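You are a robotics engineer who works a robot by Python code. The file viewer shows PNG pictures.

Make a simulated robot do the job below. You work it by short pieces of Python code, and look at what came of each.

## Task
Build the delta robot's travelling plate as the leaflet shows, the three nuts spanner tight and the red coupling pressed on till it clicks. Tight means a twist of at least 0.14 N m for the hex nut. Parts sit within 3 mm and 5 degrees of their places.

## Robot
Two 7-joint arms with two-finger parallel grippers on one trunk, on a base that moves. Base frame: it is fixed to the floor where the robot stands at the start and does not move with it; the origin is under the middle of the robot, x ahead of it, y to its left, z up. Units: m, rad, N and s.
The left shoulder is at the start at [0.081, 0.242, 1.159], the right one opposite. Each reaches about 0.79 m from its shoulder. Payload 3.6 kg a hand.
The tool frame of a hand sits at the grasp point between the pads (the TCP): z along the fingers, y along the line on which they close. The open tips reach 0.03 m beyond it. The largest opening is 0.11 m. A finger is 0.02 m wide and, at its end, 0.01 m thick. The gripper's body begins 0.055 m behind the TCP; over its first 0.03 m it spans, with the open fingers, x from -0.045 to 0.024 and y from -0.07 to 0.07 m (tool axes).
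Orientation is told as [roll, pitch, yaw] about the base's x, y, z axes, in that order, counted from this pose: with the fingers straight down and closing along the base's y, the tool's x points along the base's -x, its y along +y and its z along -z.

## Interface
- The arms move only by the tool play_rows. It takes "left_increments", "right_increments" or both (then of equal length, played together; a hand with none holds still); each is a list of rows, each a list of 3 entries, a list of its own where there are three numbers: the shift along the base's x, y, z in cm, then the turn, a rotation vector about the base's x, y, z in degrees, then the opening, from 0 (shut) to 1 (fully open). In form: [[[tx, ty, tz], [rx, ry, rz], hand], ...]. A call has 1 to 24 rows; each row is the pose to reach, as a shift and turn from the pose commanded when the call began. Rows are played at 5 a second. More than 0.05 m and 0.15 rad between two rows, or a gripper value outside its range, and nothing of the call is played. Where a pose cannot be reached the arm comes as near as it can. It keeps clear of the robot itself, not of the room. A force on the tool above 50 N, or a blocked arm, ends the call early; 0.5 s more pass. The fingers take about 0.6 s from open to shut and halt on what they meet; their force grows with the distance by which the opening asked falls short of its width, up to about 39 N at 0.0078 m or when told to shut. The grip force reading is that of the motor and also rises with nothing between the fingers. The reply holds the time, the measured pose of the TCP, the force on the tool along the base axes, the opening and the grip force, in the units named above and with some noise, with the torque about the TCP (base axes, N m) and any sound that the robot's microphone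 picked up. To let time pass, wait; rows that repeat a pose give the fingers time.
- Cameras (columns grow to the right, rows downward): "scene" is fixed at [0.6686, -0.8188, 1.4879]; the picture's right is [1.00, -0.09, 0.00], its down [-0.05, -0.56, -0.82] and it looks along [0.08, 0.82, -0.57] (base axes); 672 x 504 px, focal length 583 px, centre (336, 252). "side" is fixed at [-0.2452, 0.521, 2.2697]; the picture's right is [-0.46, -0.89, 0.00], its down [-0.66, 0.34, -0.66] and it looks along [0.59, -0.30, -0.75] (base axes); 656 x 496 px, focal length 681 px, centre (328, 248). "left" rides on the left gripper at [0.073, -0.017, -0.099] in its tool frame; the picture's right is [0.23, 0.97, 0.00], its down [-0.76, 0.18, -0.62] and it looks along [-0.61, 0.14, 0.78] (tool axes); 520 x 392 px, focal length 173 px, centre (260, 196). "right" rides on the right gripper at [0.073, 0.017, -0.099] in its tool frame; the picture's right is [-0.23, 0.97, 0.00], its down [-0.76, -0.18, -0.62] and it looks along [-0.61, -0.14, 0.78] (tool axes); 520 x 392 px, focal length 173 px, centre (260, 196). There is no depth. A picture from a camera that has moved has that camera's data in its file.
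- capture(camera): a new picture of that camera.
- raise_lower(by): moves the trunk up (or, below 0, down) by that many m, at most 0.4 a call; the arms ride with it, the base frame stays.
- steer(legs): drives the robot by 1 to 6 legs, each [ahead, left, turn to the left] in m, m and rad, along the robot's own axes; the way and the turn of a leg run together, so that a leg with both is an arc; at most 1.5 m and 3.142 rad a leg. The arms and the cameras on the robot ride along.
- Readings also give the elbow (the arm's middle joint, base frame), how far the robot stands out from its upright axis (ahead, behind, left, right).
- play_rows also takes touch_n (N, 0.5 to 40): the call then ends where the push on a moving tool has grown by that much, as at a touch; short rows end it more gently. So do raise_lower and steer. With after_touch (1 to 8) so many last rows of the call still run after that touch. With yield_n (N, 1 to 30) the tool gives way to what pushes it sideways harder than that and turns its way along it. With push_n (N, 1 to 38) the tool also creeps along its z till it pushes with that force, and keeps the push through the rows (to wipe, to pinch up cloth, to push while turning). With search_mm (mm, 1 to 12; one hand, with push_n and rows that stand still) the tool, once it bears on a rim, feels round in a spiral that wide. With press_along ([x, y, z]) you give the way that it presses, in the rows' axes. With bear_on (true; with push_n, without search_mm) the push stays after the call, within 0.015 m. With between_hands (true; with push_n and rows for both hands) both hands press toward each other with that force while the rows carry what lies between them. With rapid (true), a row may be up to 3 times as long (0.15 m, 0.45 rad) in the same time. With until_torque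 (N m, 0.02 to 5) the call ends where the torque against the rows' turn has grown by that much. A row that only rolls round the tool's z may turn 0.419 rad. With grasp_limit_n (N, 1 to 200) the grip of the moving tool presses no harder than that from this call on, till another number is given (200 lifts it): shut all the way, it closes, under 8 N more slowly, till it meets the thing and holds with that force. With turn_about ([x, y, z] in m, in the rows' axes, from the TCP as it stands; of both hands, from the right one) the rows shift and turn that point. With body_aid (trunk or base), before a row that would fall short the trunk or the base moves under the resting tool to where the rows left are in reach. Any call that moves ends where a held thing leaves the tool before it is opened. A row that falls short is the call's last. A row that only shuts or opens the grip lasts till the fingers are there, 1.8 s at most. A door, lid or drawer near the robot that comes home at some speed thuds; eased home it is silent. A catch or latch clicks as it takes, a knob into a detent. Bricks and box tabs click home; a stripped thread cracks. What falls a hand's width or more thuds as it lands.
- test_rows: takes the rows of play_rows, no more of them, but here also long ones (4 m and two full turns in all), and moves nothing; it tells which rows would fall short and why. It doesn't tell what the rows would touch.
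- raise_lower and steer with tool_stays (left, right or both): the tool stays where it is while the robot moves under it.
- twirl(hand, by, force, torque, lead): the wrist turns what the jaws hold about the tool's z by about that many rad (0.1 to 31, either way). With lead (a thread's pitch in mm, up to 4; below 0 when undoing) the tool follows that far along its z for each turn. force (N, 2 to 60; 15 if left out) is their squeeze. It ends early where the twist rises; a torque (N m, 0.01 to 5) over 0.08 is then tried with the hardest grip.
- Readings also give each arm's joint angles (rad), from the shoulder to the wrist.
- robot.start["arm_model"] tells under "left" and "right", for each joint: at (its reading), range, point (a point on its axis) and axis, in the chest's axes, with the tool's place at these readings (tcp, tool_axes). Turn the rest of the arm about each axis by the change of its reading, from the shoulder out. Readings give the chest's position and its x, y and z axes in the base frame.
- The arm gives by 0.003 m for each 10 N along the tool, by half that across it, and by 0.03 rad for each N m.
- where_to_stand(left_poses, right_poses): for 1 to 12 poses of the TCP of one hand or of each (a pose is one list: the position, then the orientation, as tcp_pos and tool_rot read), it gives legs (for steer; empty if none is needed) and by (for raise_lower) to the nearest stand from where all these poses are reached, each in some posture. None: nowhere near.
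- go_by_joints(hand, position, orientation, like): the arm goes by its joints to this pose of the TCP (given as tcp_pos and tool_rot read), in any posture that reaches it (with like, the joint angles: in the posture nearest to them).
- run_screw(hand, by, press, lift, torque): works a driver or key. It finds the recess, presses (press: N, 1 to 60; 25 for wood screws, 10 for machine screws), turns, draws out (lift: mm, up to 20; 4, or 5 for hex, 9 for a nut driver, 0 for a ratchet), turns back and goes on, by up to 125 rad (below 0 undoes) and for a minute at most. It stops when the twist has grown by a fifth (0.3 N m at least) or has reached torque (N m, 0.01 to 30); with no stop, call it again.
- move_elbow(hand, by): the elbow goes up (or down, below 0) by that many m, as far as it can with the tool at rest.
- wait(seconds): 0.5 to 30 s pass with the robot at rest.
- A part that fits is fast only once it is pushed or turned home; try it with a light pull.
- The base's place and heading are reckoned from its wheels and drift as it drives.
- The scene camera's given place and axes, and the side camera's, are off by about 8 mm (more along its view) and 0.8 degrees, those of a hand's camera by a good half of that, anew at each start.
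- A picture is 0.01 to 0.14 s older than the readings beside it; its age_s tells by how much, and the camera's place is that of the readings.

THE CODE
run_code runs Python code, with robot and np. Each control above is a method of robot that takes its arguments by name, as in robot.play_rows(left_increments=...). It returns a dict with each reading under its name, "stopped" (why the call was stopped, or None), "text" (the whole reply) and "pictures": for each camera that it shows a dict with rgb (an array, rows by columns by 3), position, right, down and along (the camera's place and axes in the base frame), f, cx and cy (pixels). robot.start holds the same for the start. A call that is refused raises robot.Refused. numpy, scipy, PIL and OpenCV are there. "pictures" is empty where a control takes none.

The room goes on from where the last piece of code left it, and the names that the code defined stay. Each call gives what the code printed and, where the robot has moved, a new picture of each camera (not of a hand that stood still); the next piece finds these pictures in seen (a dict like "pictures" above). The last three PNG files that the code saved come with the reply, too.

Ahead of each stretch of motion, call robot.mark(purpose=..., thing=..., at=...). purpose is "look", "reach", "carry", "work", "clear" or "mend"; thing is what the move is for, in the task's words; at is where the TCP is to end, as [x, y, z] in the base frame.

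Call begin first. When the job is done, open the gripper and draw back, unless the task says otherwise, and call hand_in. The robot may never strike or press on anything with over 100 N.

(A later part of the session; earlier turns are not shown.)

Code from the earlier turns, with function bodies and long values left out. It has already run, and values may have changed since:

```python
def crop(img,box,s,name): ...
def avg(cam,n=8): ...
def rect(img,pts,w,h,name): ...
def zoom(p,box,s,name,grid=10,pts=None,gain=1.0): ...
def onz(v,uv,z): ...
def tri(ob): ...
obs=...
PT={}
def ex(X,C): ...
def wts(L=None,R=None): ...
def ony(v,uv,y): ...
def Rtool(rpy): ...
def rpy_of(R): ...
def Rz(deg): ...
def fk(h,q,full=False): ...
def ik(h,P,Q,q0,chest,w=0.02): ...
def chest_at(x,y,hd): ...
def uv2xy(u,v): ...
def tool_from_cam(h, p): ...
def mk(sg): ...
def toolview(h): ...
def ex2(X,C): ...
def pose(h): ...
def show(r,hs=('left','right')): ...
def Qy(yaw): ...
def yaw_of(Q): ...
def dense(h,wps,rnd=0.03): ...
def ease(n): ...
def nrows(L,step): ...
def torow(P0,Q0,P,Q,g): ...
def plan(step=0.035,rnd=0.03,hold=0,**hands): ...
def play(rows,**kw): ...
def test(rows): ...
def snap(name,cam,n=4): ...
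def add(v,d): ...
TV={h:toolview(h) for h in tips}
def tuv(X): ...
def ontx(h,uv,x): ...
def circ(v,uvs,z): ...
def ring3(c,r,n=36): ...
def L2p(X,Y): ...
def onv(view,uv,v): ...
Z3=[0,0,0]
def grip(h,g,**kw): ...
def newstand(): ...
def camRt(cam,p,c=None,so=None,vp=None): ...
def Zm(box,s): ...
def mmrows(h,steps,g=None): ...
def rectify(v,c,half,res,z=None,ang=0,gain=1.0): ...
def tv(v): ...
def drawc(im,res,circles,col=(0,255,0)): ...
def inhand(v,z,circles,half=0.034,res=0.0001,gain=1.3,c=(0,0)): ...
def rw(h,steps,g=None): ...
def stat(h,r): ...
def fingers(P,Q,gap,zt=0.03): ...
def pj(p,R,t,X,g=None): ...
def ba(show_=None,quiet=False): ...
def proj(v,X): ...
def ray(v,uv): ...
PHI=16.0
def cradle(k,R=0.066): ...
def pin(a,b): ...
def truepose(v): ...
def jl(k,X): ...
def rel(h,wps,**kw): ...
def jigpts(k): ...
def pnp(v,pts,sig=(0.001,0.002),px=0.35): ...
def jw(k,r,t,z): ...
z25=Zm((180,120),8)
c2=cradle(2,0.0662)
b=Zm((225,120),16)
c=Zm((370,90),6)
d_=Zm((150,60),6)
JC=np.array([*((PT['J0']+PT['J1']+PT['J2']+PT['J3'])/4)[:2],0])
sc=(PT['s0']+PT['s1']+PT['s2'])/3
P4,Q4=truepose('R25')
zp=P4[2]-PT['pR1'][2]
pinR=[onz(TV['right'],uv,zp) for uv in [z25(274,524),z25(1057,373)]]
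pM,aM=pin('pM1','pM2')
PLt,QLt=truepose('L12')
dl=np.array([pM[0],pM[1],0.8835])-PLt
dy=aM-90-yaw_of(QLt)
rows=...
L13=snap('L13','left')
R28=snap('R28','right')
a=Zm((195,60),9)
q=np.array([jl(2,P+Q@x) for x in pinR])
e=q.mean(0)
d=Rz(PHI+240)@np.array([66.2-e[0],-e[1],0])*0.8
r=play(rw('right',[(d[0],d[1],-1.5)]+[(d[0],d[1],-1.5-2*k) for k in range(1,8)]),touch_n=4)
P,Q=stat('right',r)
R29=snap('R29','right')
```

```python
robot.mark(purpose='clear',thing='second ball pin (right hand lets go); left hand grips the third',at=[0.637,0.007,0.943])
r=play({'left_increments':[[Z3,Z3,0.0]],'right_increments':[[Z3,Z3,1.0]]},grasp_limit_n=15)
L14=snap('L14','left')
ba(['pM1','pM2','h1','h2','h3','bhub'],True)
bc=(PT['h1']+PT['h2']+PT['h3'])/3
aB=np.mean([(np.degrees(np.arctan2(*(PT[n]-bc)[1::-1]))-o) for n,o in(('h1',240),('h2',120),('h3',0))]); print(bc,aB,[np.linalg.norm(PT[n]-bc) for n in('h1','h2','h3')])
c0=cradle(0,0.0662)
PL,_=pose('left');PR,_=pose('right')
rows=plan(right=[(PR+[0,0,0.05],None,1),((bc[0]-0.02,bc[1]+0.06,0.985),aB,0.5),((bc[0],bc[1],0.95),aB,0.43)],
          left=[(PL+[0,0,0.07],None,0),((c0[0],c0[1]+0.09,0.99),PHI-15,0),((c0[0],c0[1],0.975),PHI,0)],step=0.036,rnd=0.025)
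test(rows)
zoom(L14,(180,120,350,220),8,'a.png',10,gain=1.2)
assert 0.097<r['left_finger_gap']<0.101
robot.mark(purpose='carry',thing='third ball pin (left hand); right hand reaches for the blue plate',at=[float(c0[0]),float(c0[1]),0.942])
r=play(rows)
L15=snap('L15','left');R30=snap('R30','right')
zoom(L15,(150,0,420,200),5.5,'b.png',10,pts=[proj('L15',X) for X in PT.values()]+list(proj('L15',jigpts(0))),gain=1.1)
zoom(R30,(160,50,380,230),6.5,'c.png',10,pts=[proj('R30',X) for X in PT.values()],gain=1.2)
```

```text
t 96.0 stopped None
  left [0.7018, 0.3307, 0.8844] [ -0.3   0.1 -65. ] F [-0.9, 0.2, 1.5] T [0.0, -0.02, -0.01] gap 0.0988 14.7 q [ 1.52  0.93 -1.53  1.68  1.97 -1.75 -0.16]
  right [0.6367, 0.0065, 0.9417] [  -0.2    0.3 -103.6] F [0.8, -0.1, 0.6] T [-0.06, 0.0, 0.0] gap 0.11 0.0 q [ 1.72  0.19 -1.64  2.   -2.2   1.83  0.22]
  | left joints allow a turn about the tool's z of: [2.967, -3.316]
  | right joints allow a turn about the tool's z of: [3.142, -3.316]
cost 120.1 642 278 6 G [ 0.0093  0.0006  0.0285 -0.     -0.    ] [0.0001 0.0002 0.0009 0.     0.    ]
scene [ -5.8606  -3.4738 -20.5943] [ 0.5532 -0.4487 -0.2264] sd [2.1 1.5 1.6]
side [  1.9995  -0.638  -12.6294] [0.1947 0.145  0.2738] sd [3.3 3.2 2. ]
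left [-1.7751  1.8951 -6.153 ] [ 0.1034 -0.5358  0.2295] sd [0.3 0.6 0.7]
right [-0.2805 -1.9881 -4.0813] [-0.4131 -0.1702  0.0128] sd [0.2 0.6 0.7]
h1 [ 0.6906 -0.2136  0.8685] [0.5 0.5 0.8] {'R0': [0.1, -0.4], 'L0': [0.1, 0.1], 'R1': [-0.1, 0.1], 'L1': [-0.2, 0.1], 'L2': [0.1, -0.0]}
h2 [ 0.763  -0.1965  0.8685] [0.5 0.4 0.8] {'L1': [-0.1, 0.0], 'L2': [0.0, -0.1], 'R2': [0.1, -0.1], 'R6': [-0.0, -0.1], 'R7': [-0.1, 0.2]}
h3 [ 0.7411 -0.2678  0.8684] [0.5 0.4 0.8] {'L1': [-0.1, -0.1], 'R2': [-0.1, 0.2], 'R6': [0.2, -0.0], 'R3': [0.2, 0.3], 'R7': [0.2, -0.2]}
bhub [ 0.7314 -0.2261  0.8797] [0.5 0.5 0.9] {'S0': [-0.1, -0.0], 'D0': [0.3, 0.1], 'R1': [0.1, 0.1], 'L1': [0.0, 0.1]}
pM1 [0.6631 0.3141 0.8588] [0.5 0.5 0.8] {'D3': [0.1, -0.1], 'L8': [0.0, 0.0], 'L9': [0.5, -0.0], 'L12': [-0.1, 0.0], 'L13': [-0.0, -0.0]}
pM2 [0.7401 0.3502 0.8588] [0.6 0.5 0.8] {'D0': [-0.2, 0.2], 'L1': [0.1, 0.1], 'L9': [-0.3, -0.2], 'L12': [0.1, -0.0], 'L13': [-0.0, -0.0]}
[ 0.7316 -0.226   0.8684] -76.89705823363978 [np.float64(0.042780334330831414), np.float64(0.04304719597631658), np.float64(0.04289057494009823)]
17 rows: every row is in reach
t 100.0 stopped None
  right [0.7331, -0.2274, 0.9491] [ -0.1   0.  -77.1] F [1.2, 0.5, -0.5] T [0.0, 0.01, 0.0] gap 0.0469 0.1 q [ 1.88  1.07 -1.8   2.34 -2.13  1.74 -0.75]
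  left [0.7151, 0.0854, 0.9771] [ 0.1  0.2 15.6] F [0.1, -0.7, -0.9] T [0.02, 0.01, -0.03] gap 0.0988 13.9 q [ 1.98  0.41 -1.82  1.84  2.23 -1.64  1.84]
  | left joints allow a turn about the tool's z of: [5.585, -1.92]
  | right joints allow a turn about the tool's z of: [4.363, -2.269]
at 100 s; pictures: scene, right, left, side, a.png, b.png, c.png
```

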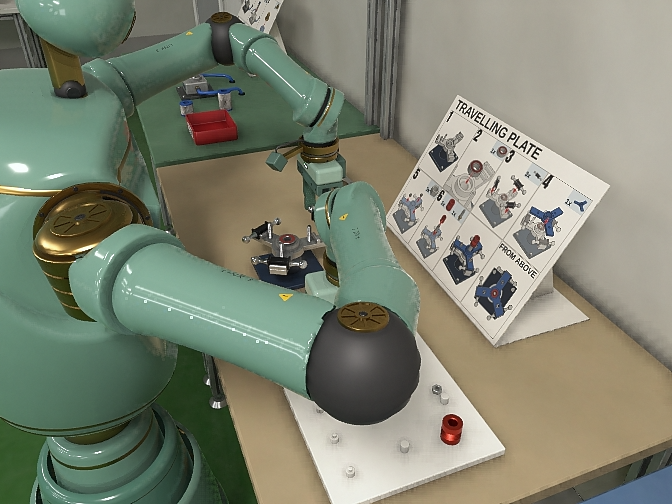

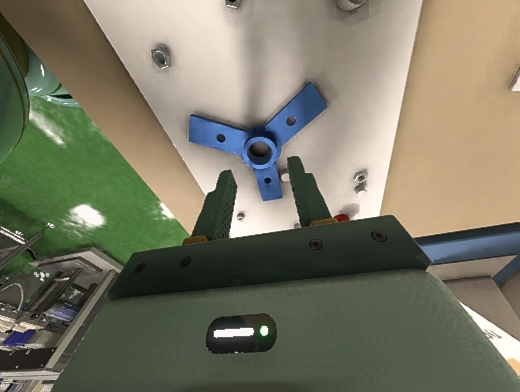

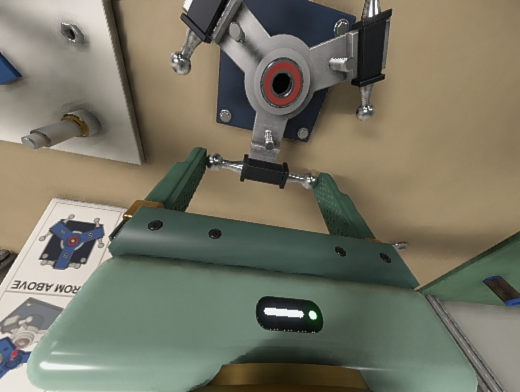

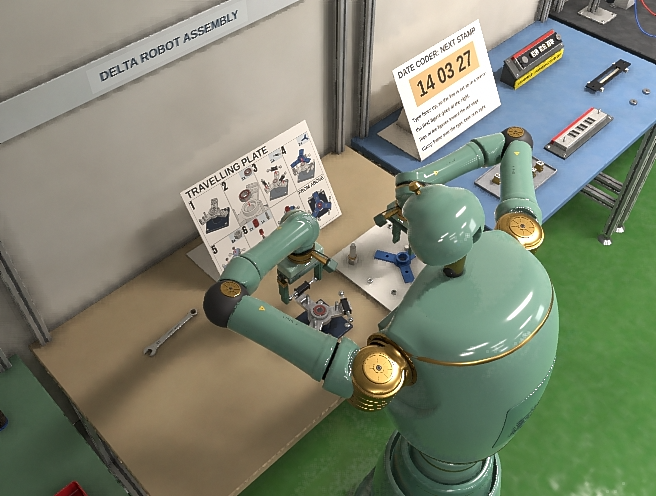

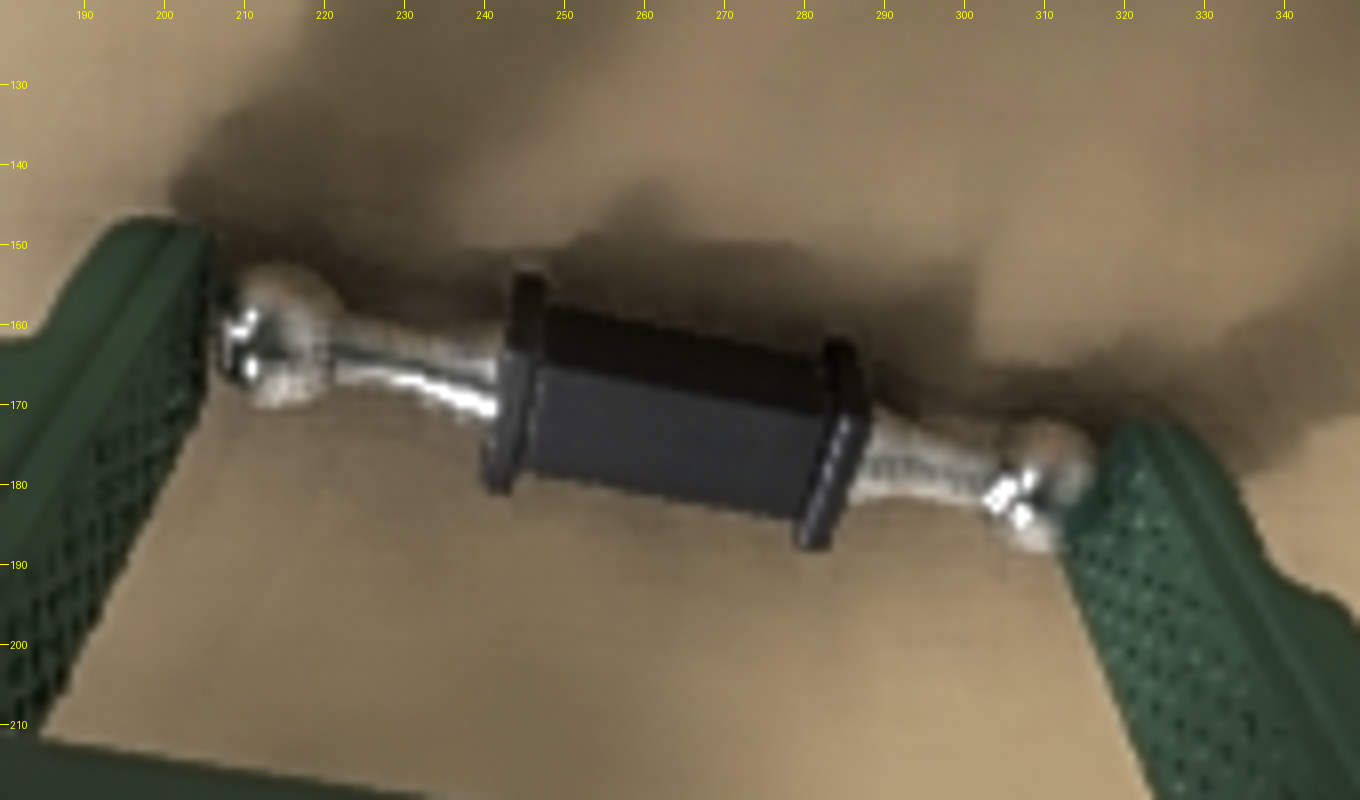

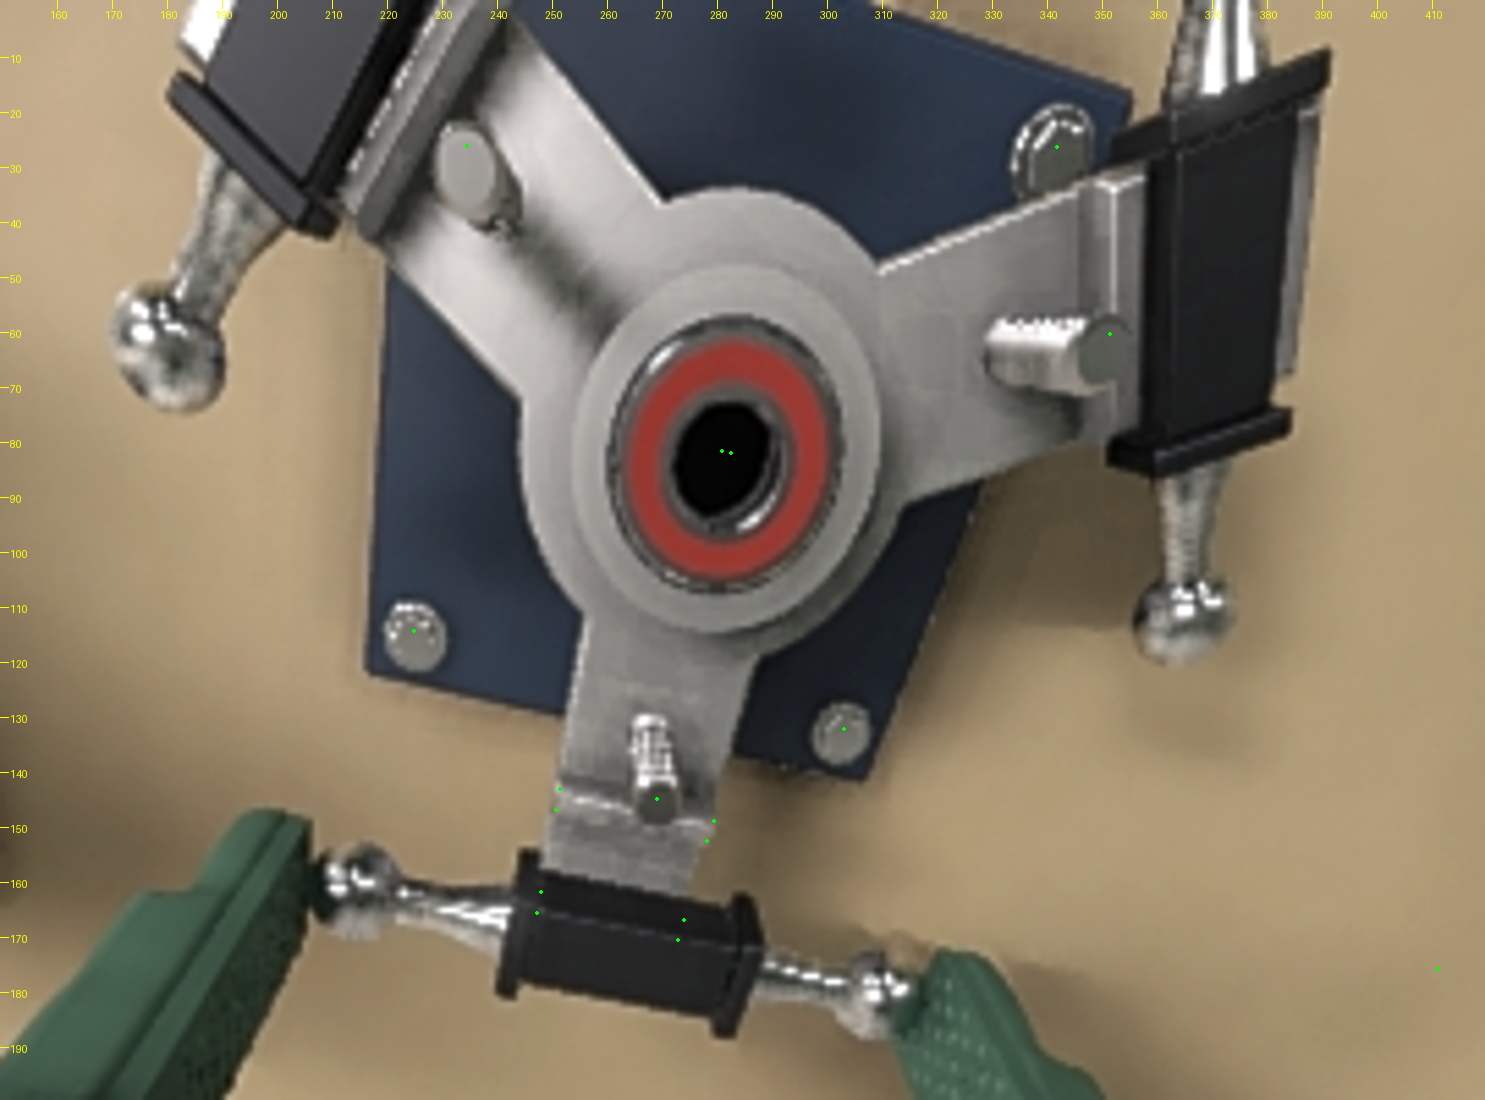

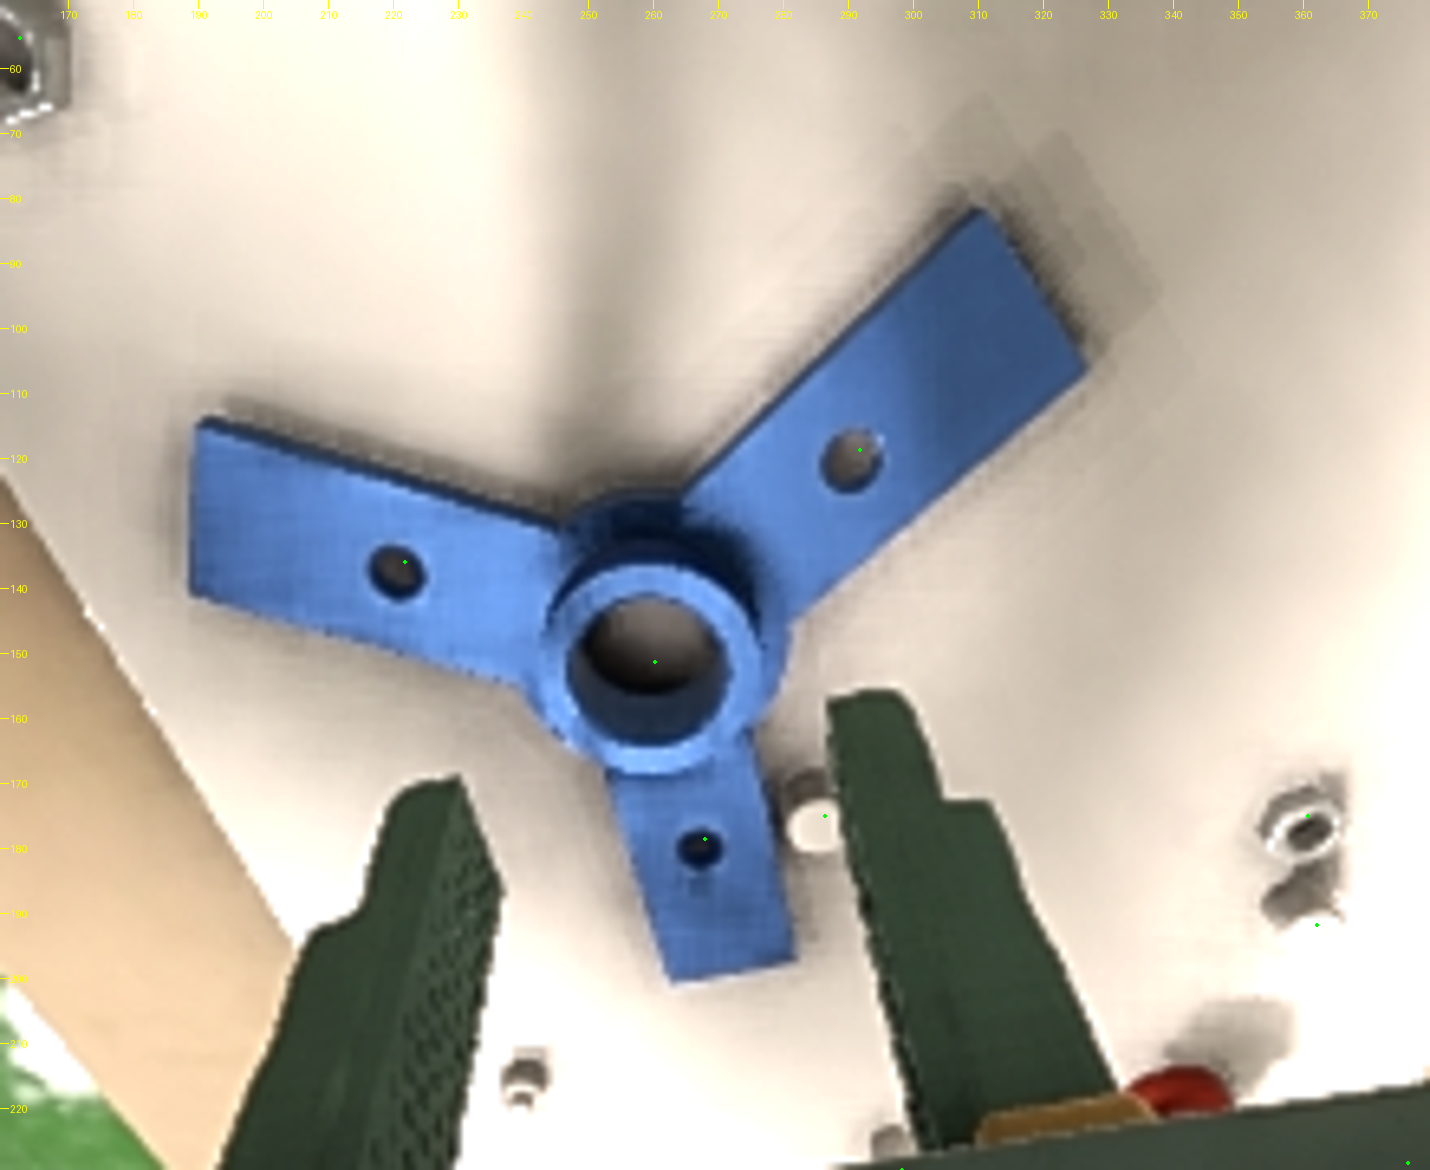

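```python
a=Zm((150,0),5.5);b=Zm((160,50),6.5)
add('L15',{'s2':a(463,163),'s1':a(1105,350),'s0':a(657,802),'J3':a(415,636),'J2':a(842,733),'btop':a(727,465)})
add('R30',{'h1':b(398,573),'h2':b(851,461),'h3':b(700,850),'bhub':b(649,671),'pegP':b(815,826)})
ba(['s0','s1','s2','btop','h1','h2','h3','bhub'],True)
JC=np.array([*((PT['J0']+PT['J1']+PT['J2']+PT['J3'])/4)[:2],0]); sc=(PT['s0']+PT['s1']+PT['s2'])/3
print(JC,sc,[(round(np.linalg.norm(PT[n]-sc),4),round(np.degrees(np.arctan2(*(PT[n]-sc)[1::-1])),1)) for n in('s0','s1','s2')])
zp=truepose('L13')[0][2]-PT['pM1'][2]; pinL=[onz(TV['left'],uv,zp) for uv in [z25(270,336),z25(1044,487)]]; print(pinL)
P,Q=truepose('L15'); q=np.array([jl(0,P+Q@x) for x in pinL]); print(P,q); e=q.mean(0)
dyl=np.degrees(np.arctan2(q[1,0]-q[0,0],q[1,1]-q[0,1])); print('yaw err',dyl)
d=Rz(PHI)@np.array([66.2-e[0],-e[1],0])/1000; dz=0.9275-e[2]/1000
bc=(PT['h1']+PT['h2']+PT['h3'])/3; aB=np.mean([(np.degrees(np.arctan2(*(PT[n]-bc)[1::-1]))-o) for n,o in(('h1',240),('h2',120),('h3',0))])
print(circ('R30',[b(*q) for q in [(538,665),(762,670),(648,562),(650,775),(570,592),(730,595),(572,745),(730,748)]],PT['bhub'][2]),circ('R30',[b(*q) for q in [(567,670),(731,668),(648,592),(650,746)]],PT['bhub'][2]),circ('R30',[b(*q) for q in [(820,461),(883,461),(851,429),(851,493)]],bc[2]))
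PRt,QRt=truepose('R30'); dr=np.array([bc[0],bc[1],0.9005])-PRt; dyr=aB-yaw_of(QRt); print(d,dz,dr,dyr)
```

```text
cost 128.7 676 290 6 G [ 0.0093  0.0008  0.0288 -0.     -0.    ] [0.0001 0.0002 0.0009 0.     0.    ]
scene [ -6.0952  -3.5006 -20.9185] [ 0.5532 -0.4386 -0.2186] sd [2.1 1.5 1.5]
side [  1.7655  -0.6896 -13.214 ] [0.1932 0.1536 0.2795] sd [3.3 3.2 1.9]
left [-1.7401  1.676  -6.4146] [ 0.0708 -0.5431  0.2343] sd [0.3 0.6 0.7]
right [-0.2548 -2.0998 -4.281 ] [-0.4057 -0.179   0.0218] sd [0.2 0.6 0.7]
h1 [ 0.6904 -0.2138  0.8686] [0.5 0.4 0.8] {'L0': [0.1, 0.1], 'R1': [-0.1, 0.1], 'L1': [-0.3, 0.0], 'L2': [0.1, -0.0], 'R30': [0.1, -0.1]}
h2 [ 0.7628 -0.1966  0.8685] [0.4 0.4 0.8] {'L2': [0.0, -0.1], 'R2': [0.1, -0.1], 'R6': [-0.0, -0.1], 'R7': [-0.0, 0.2], 'R30': [0.1, 0.1]}
h3 [ 0.741  -0.268   0.8685] [0.5 0.4 0.8] {'R2': [-0.1, 0.2], 'R6': [0.1, 0.0], 'R3': [0.2, 0.3], 'R7': [0.2, -0.2], 'R30': [-0.1, -0.2]}
bhub [ 0.7313 -0.2261  0.8796] [0.5 0.5 0.9] {'S0': [-0.0, -0.0], 'D0': [0.2, 0.1], 'R1': [0.1, 0.1], 'L1': [0.2, 0.2], 'R30': [-0.2, 0.1]}
s0 [0.6947 0.082  0.9421] [0.4 0.4 0.9] {'R15': [0.1, -0.8], 'R27': [-0.1, 0.1], 'L15': [-0.2, 0.6]}
s1 [0.6222 0.1004 0.9419] [0.4 0.4 0.9] {'R15': [0.1, 0.1], 'L9': [-0.5, -0.1], 'R23': [-0.0, 0.0], 'R27': [-0.1, -0.1], 'L15': [-0.2, -0.3]}
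s2 [0.6429 0.0285 0.9419] [0.4 0.4 0.9] {'R8': [-0.1, -0.1], 'R15': [-0.2, 0.2], 'R27': [0.2, -0.1], 'L15': [0.3, -0.0]}
btop [0.6532 0.0706 0.9223] [0.4 0.4 1. ] {'L9': [0.1, 0.0], 'R23': [0.0, 0.0], 'R27': [0.2, 0.0], 'L15': [0.1, -0.1]}
[0.6533 0.0704 0.    ] [0.6533 0.0703 0.9419] [(np.float64(0.0431), np.float64(15.8)), (np.float64(0.0432), np.float64(135.9)), (np.float64(0.043), np.float64(-104.0))]
[array([ 0.0015, -0.0429,  0.0242]), array([0.0015, 0.0423, 0.0242])]
[0.7145 0.0875 0.9765] [[ 61.7664 -43.2296 952.1208]
 [ 62.2068  41.9967 952.3808]]
yaw err 0.2960690667555079
(array([ 0.7317, -0.2269,  0.8796]), np.float64(0.0185258115666726)) (array([ 0.7315, -0.2263,  0.8796]), np.float64(0.013389168469757256)) (array([ 0.7628, -0.1967,  0.8685]), np.float64(0.004785113923138956))
[0.0039 0.0018 0.    ] -0.0247508255236899 [-0.0009 -0.0005 -0.049 ] 0.283826883854303
at 100 s; pictures: none, as the robot has not moved
```

```python
rows=plan(left=rel('left',[(d+[0,0,dz*0.4],0.3,0),(d+[0,0,dz],0.3,0)]),right=rel('right',[(dr*[1,1,0.3],dyr,0.43),(dr,dyr,0.43)]),step=0.012,rnd=0.005)
r=play(rows)
L16=snap('L16','left');R31=snap('R31','right')
zoom(L16,(195,50,345,200),9,'a.png',10,pts=list(proj('L16',jigpts(0)))+[proj('L16',PT[n]) for n in('J3','J2','s0','btop')],gain=1.1)
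zoom(R31,(160,90,360,240),7,'b.png',10,pts=[proj('R31',X) for X in PT.values()],gain=1.2)
print(pose('left')[0],pose('right')[0])
```

```text
t 102.0 stopped None
  left [0.7191, 0.0885, 0.951] [ 0.2  0.1 16. ] F [-0.5, -0.5, -1.0] T [0.0, -0.02, -0.04] gap 0.0988 14.2 q [ 1.92  0.4  -1.84  1.83  2.16 -1.6   1.83]
  right [0.7314, -0.2264, 0.8995] [  0.1   0.1 -76.7] F [-0.2, -0.2, -0.5] T [0.05, -0.05, -0.03] gap 0.0469 0.0 q [ 1.76  1.05 -1.86  2.31 -2.24  1.64 -0.69]
  | left joints allow a turn about the tool's z of: [5.411, -1.745]
  | right joints allow a turn about the tool's z of: [4.189, -2.443]
[0.7194 0.0897 0.951 ] [ 0.73   -0.2264  0.8996]
at 102 s; pictures: scene, right, left, side, a.png, b.png
```

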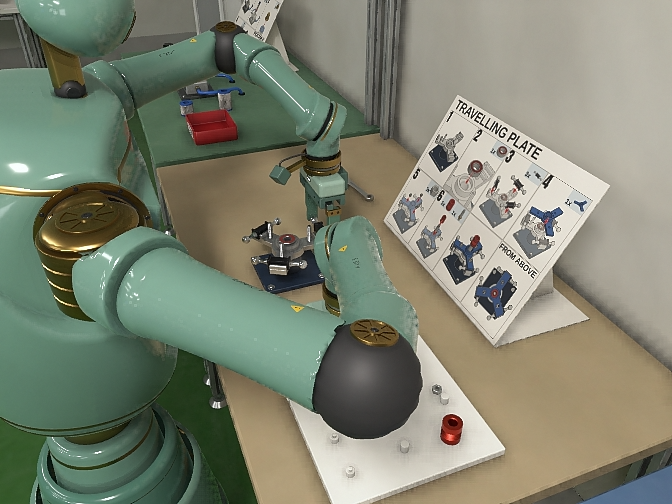

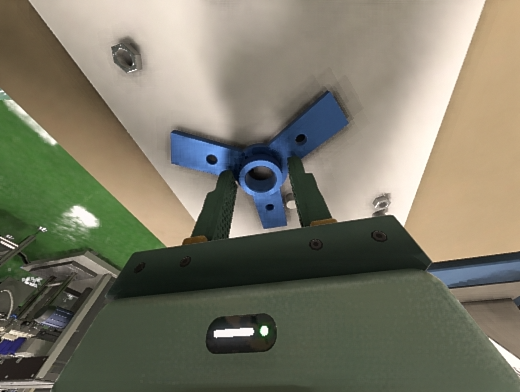

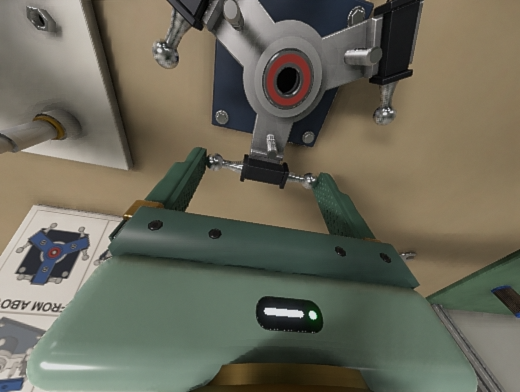

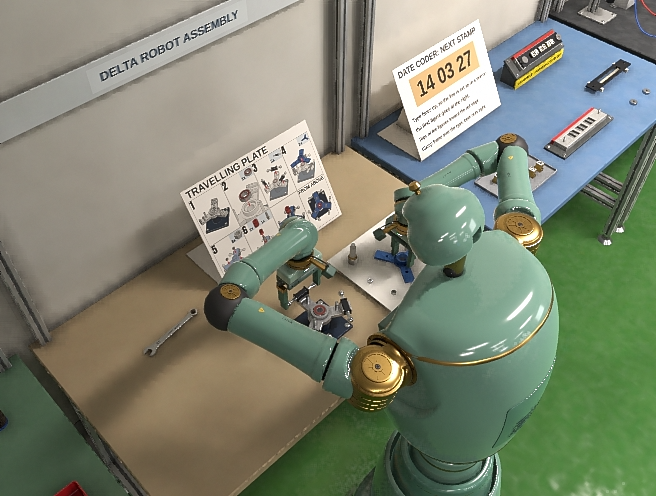

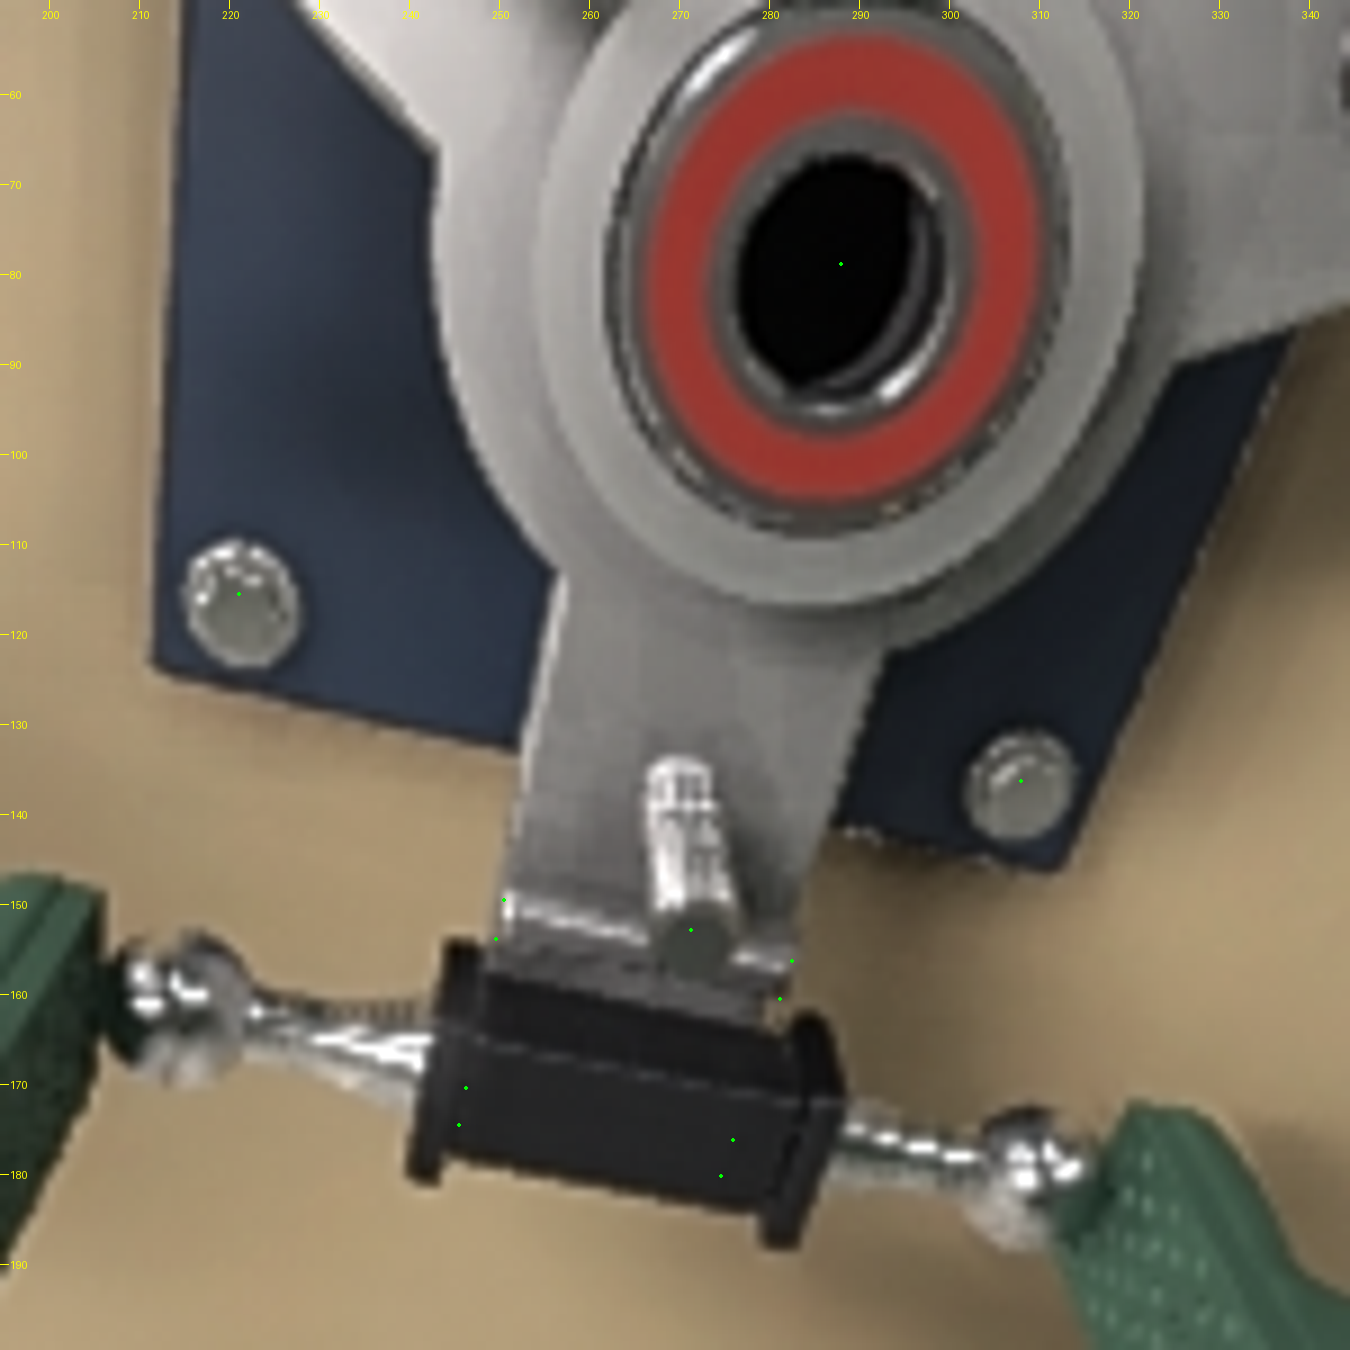

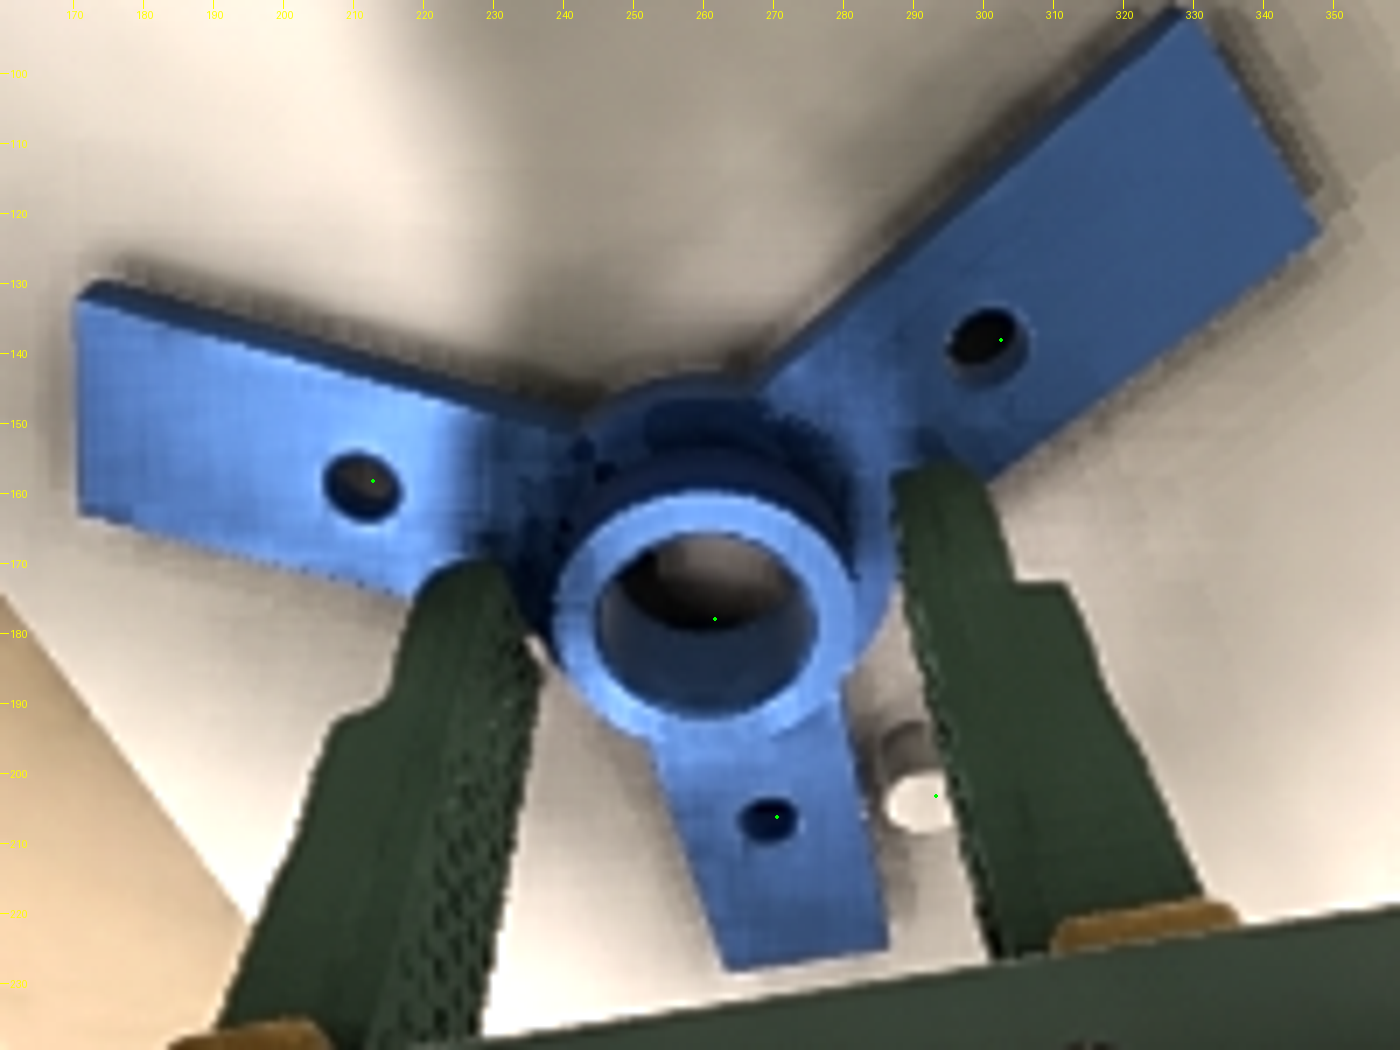

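```python
a=Zm((195,50),9);b=Zm((160,90),7)
add('R31',{'h1':b(362,488),'h2':b(988,347),'h3':b(768,821),'bhub':b(707,628)})
P,Q=pnp('L16',[('J3',a(243,604)),('J2',a(1020,785)),('btop',a(842,278)),('s0',a(692,944))])
q=np.array([jl(0,P+Q@x) for x in pinL]); print(P,q)
e=q.mean(0); d=Rz(PHI)@np.array([66.2-e[0],-e[1],0])*0.7; print(d)
assert np.linalg.norm(d)<2
robot.mark(purpose='carry',thing='third ball pin',at=[float(c0[0]),float(c0[1]),0.942])
r=play(rw('left',[(d[0],d[1],-1.0)]+[(d[0],d[1],-1.0-2*k) for k in range(1,8)]),touch_n=4); P,Q=stat('left',r)
L17=snap('L17','left')
zoom(L17,(195,120,345,210),9,'a.png',10,pts=list(proj('L17',jigpts(0))),gain=1.1)
```

```text
L16 vp [-0.7 -0.5 -0.1 -0.   0.  -0.5] res [[-0.2, -0.1], [0.2, 0.3], [-0.0, 0.1], [0.1, -0.3]]
[0.7187 0.0892 0.9509] [[ 66.6537 -42.7959 926.5871]
 [ 66.293   42.431  926.7919]]
[-0.2191  0.07    0.    ]
t 103.9 stopped stopped in row 7 (left hand): the force on the tool changed by as much as was asked; the commanded pose now lies on the row's line, as far along as the tool got
  left [0.7184, 0.0873, 0.942] [ 0.2  0.3 16. ] F [-1.9, -0.5, -0.2] T [0.02, 0.06, 0.01] gap 0.0988 14.4 q [ 1.9   0.4  -1.84  1.82  2.14 -1.59  1.83]
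  | left joints allow a turn about the tool's z of: [5.411, -1.745]
  | stopped in row 7 (left hand): the force on the tool changed by as much as was asked; the commanded pose now lies on the row's line, as far along as the tool got
   cam pose [0.7181 0.0885 0.9414] [ 0.2026  0.2921 16.2255] mean None
at 104 s; pictures: scene, left, side, a.png
```

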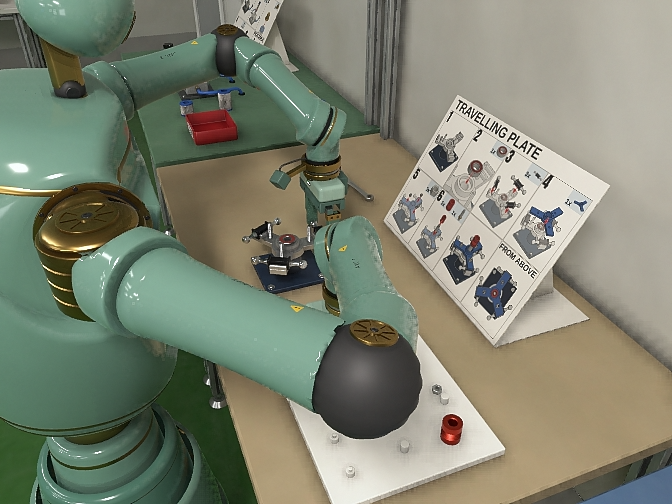

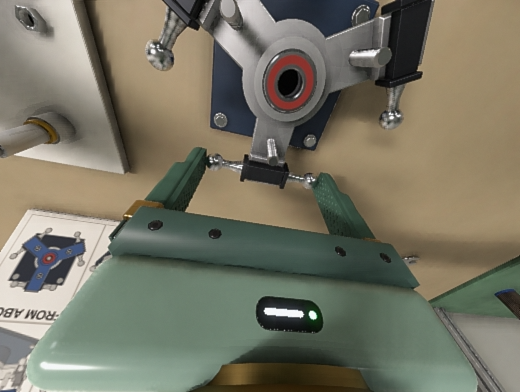

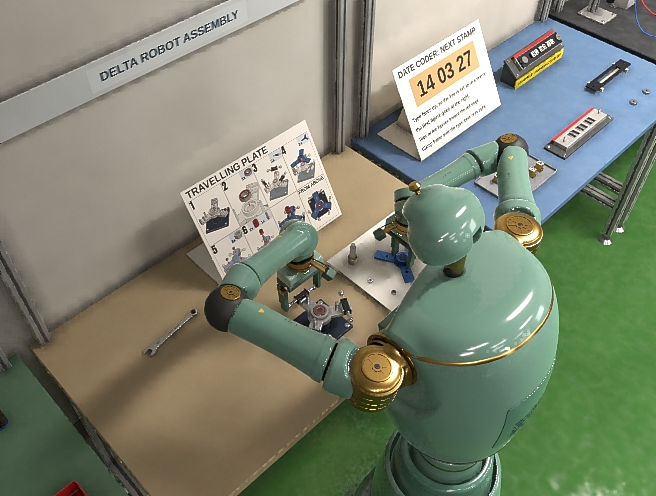

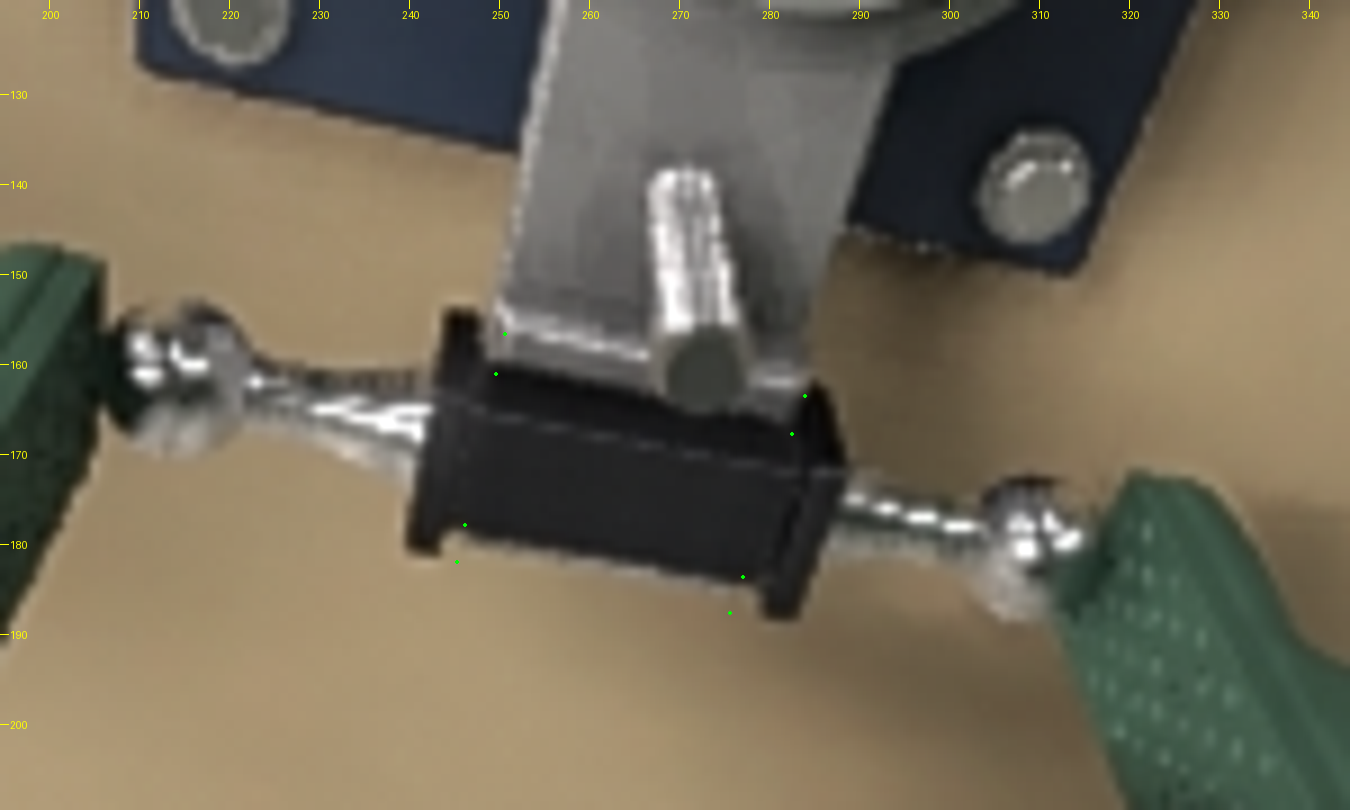

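```python
print({k:np.round(v,4).tolist() for k,v in PT.items()})
vL=snap('L18','left'); vR=snap('R32','right'); vS=snap('S6','scene')
from PIL import Image
Image.fromarray(vL['rgb']).resize((1040,784),Image.LANCZOS).save('a.png')
Image.fromarray(vR['rgb']).resize((1040,784),Image.LANCZOS).save('b.png')
Image.fromarray(vS['rgb']).resize((1344,1008),Image.LANCZOS).save('c.png')
print(pose('left'),pose('right'))
```

```text
{'T1': [0.6016, -0.1118, 0.8606], 'T2': [0.8316, -0.0457, 0.8608], 'T3': [0.9237, -0.3717, 0.8608], 'nA': [0.6493, -0.147, 0.8647], 'nB': [0.7127, -0.1122, 0.8646], 'nC': [0.8579, -0.2652, 0.8647], 'h1': [0.6904, -0.2138, 0.8686], 'h2': [0.7628, -0.1966, 0.8685], 'h3': [0.741, -0.268, 0.8685], 'bhub': [0.7313, -0.2261, 0.8796], 'shaft': [0.7976, -0.1075, 0.9291], 'coup': [0.8562, -0.3467, 0.891], 'bear': [0.7697, -0.3711, 0.8704], 'pR1': [0.9908, -0.2573, 0.8586], 'pR2': [1.017, -0.3394, 0.8587], 'J0': [0.6196, 0.0098, 0.8602], 'J1': [0.5925, 0.104, 0.86], 'J3': [0.714, 0.0365, 0.8602], 'pM1': [0.6629, 0.3141, 0.8588], 'pM2': [0.74, 0.3503, 0.8588], 'pF1': [0.904, 0.3231, 0.8589], 'pF2': [0.982, 0.359, 0.8589], 'ring': [0.8471, 0.3376, 0.8565], 'J2': [0.6872, 0.1311, 0.8601], 'pegB': [0.7909, -0.3605, 0.8726], 'pegC': [0.8635, -0.2858, 0.8726], 'pegP': [0.7628, -0.2601, 0.8727], 'pG1': [0.9006, 0.4141, 0.8589], 'pG2': [0.9784, 0.4493, 0.8585], 'hub': [0.6534, 0.0698, 0.9204], 's0': [0.6947, 0.082, 0.9421], 's1': [0.6222, 0.1004, 0.9419], 's2': [0.6429, 0.0285, 0.9419], 'btop': [0.6532, 0.0706, 0.9223]}
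(array([0.7181, 0.0885, 0.9414]), array([[-0.9602, -0.2794, -0.0059],
       [-0.2794,  0.9602,  0.002 ],
       [ 0.0051,  0.0035, -1.    ]])) (array([ 0.7299, -0.2265,  0.8997]), array([[-0.2263,  0.9741,  0.0014],
       [ 0.9741,  0.2263, -0.0003],
       [-0.0006,  0.0013, -1.    ]]))
at 104 s; pictures: a.png, b.png, c.png
```

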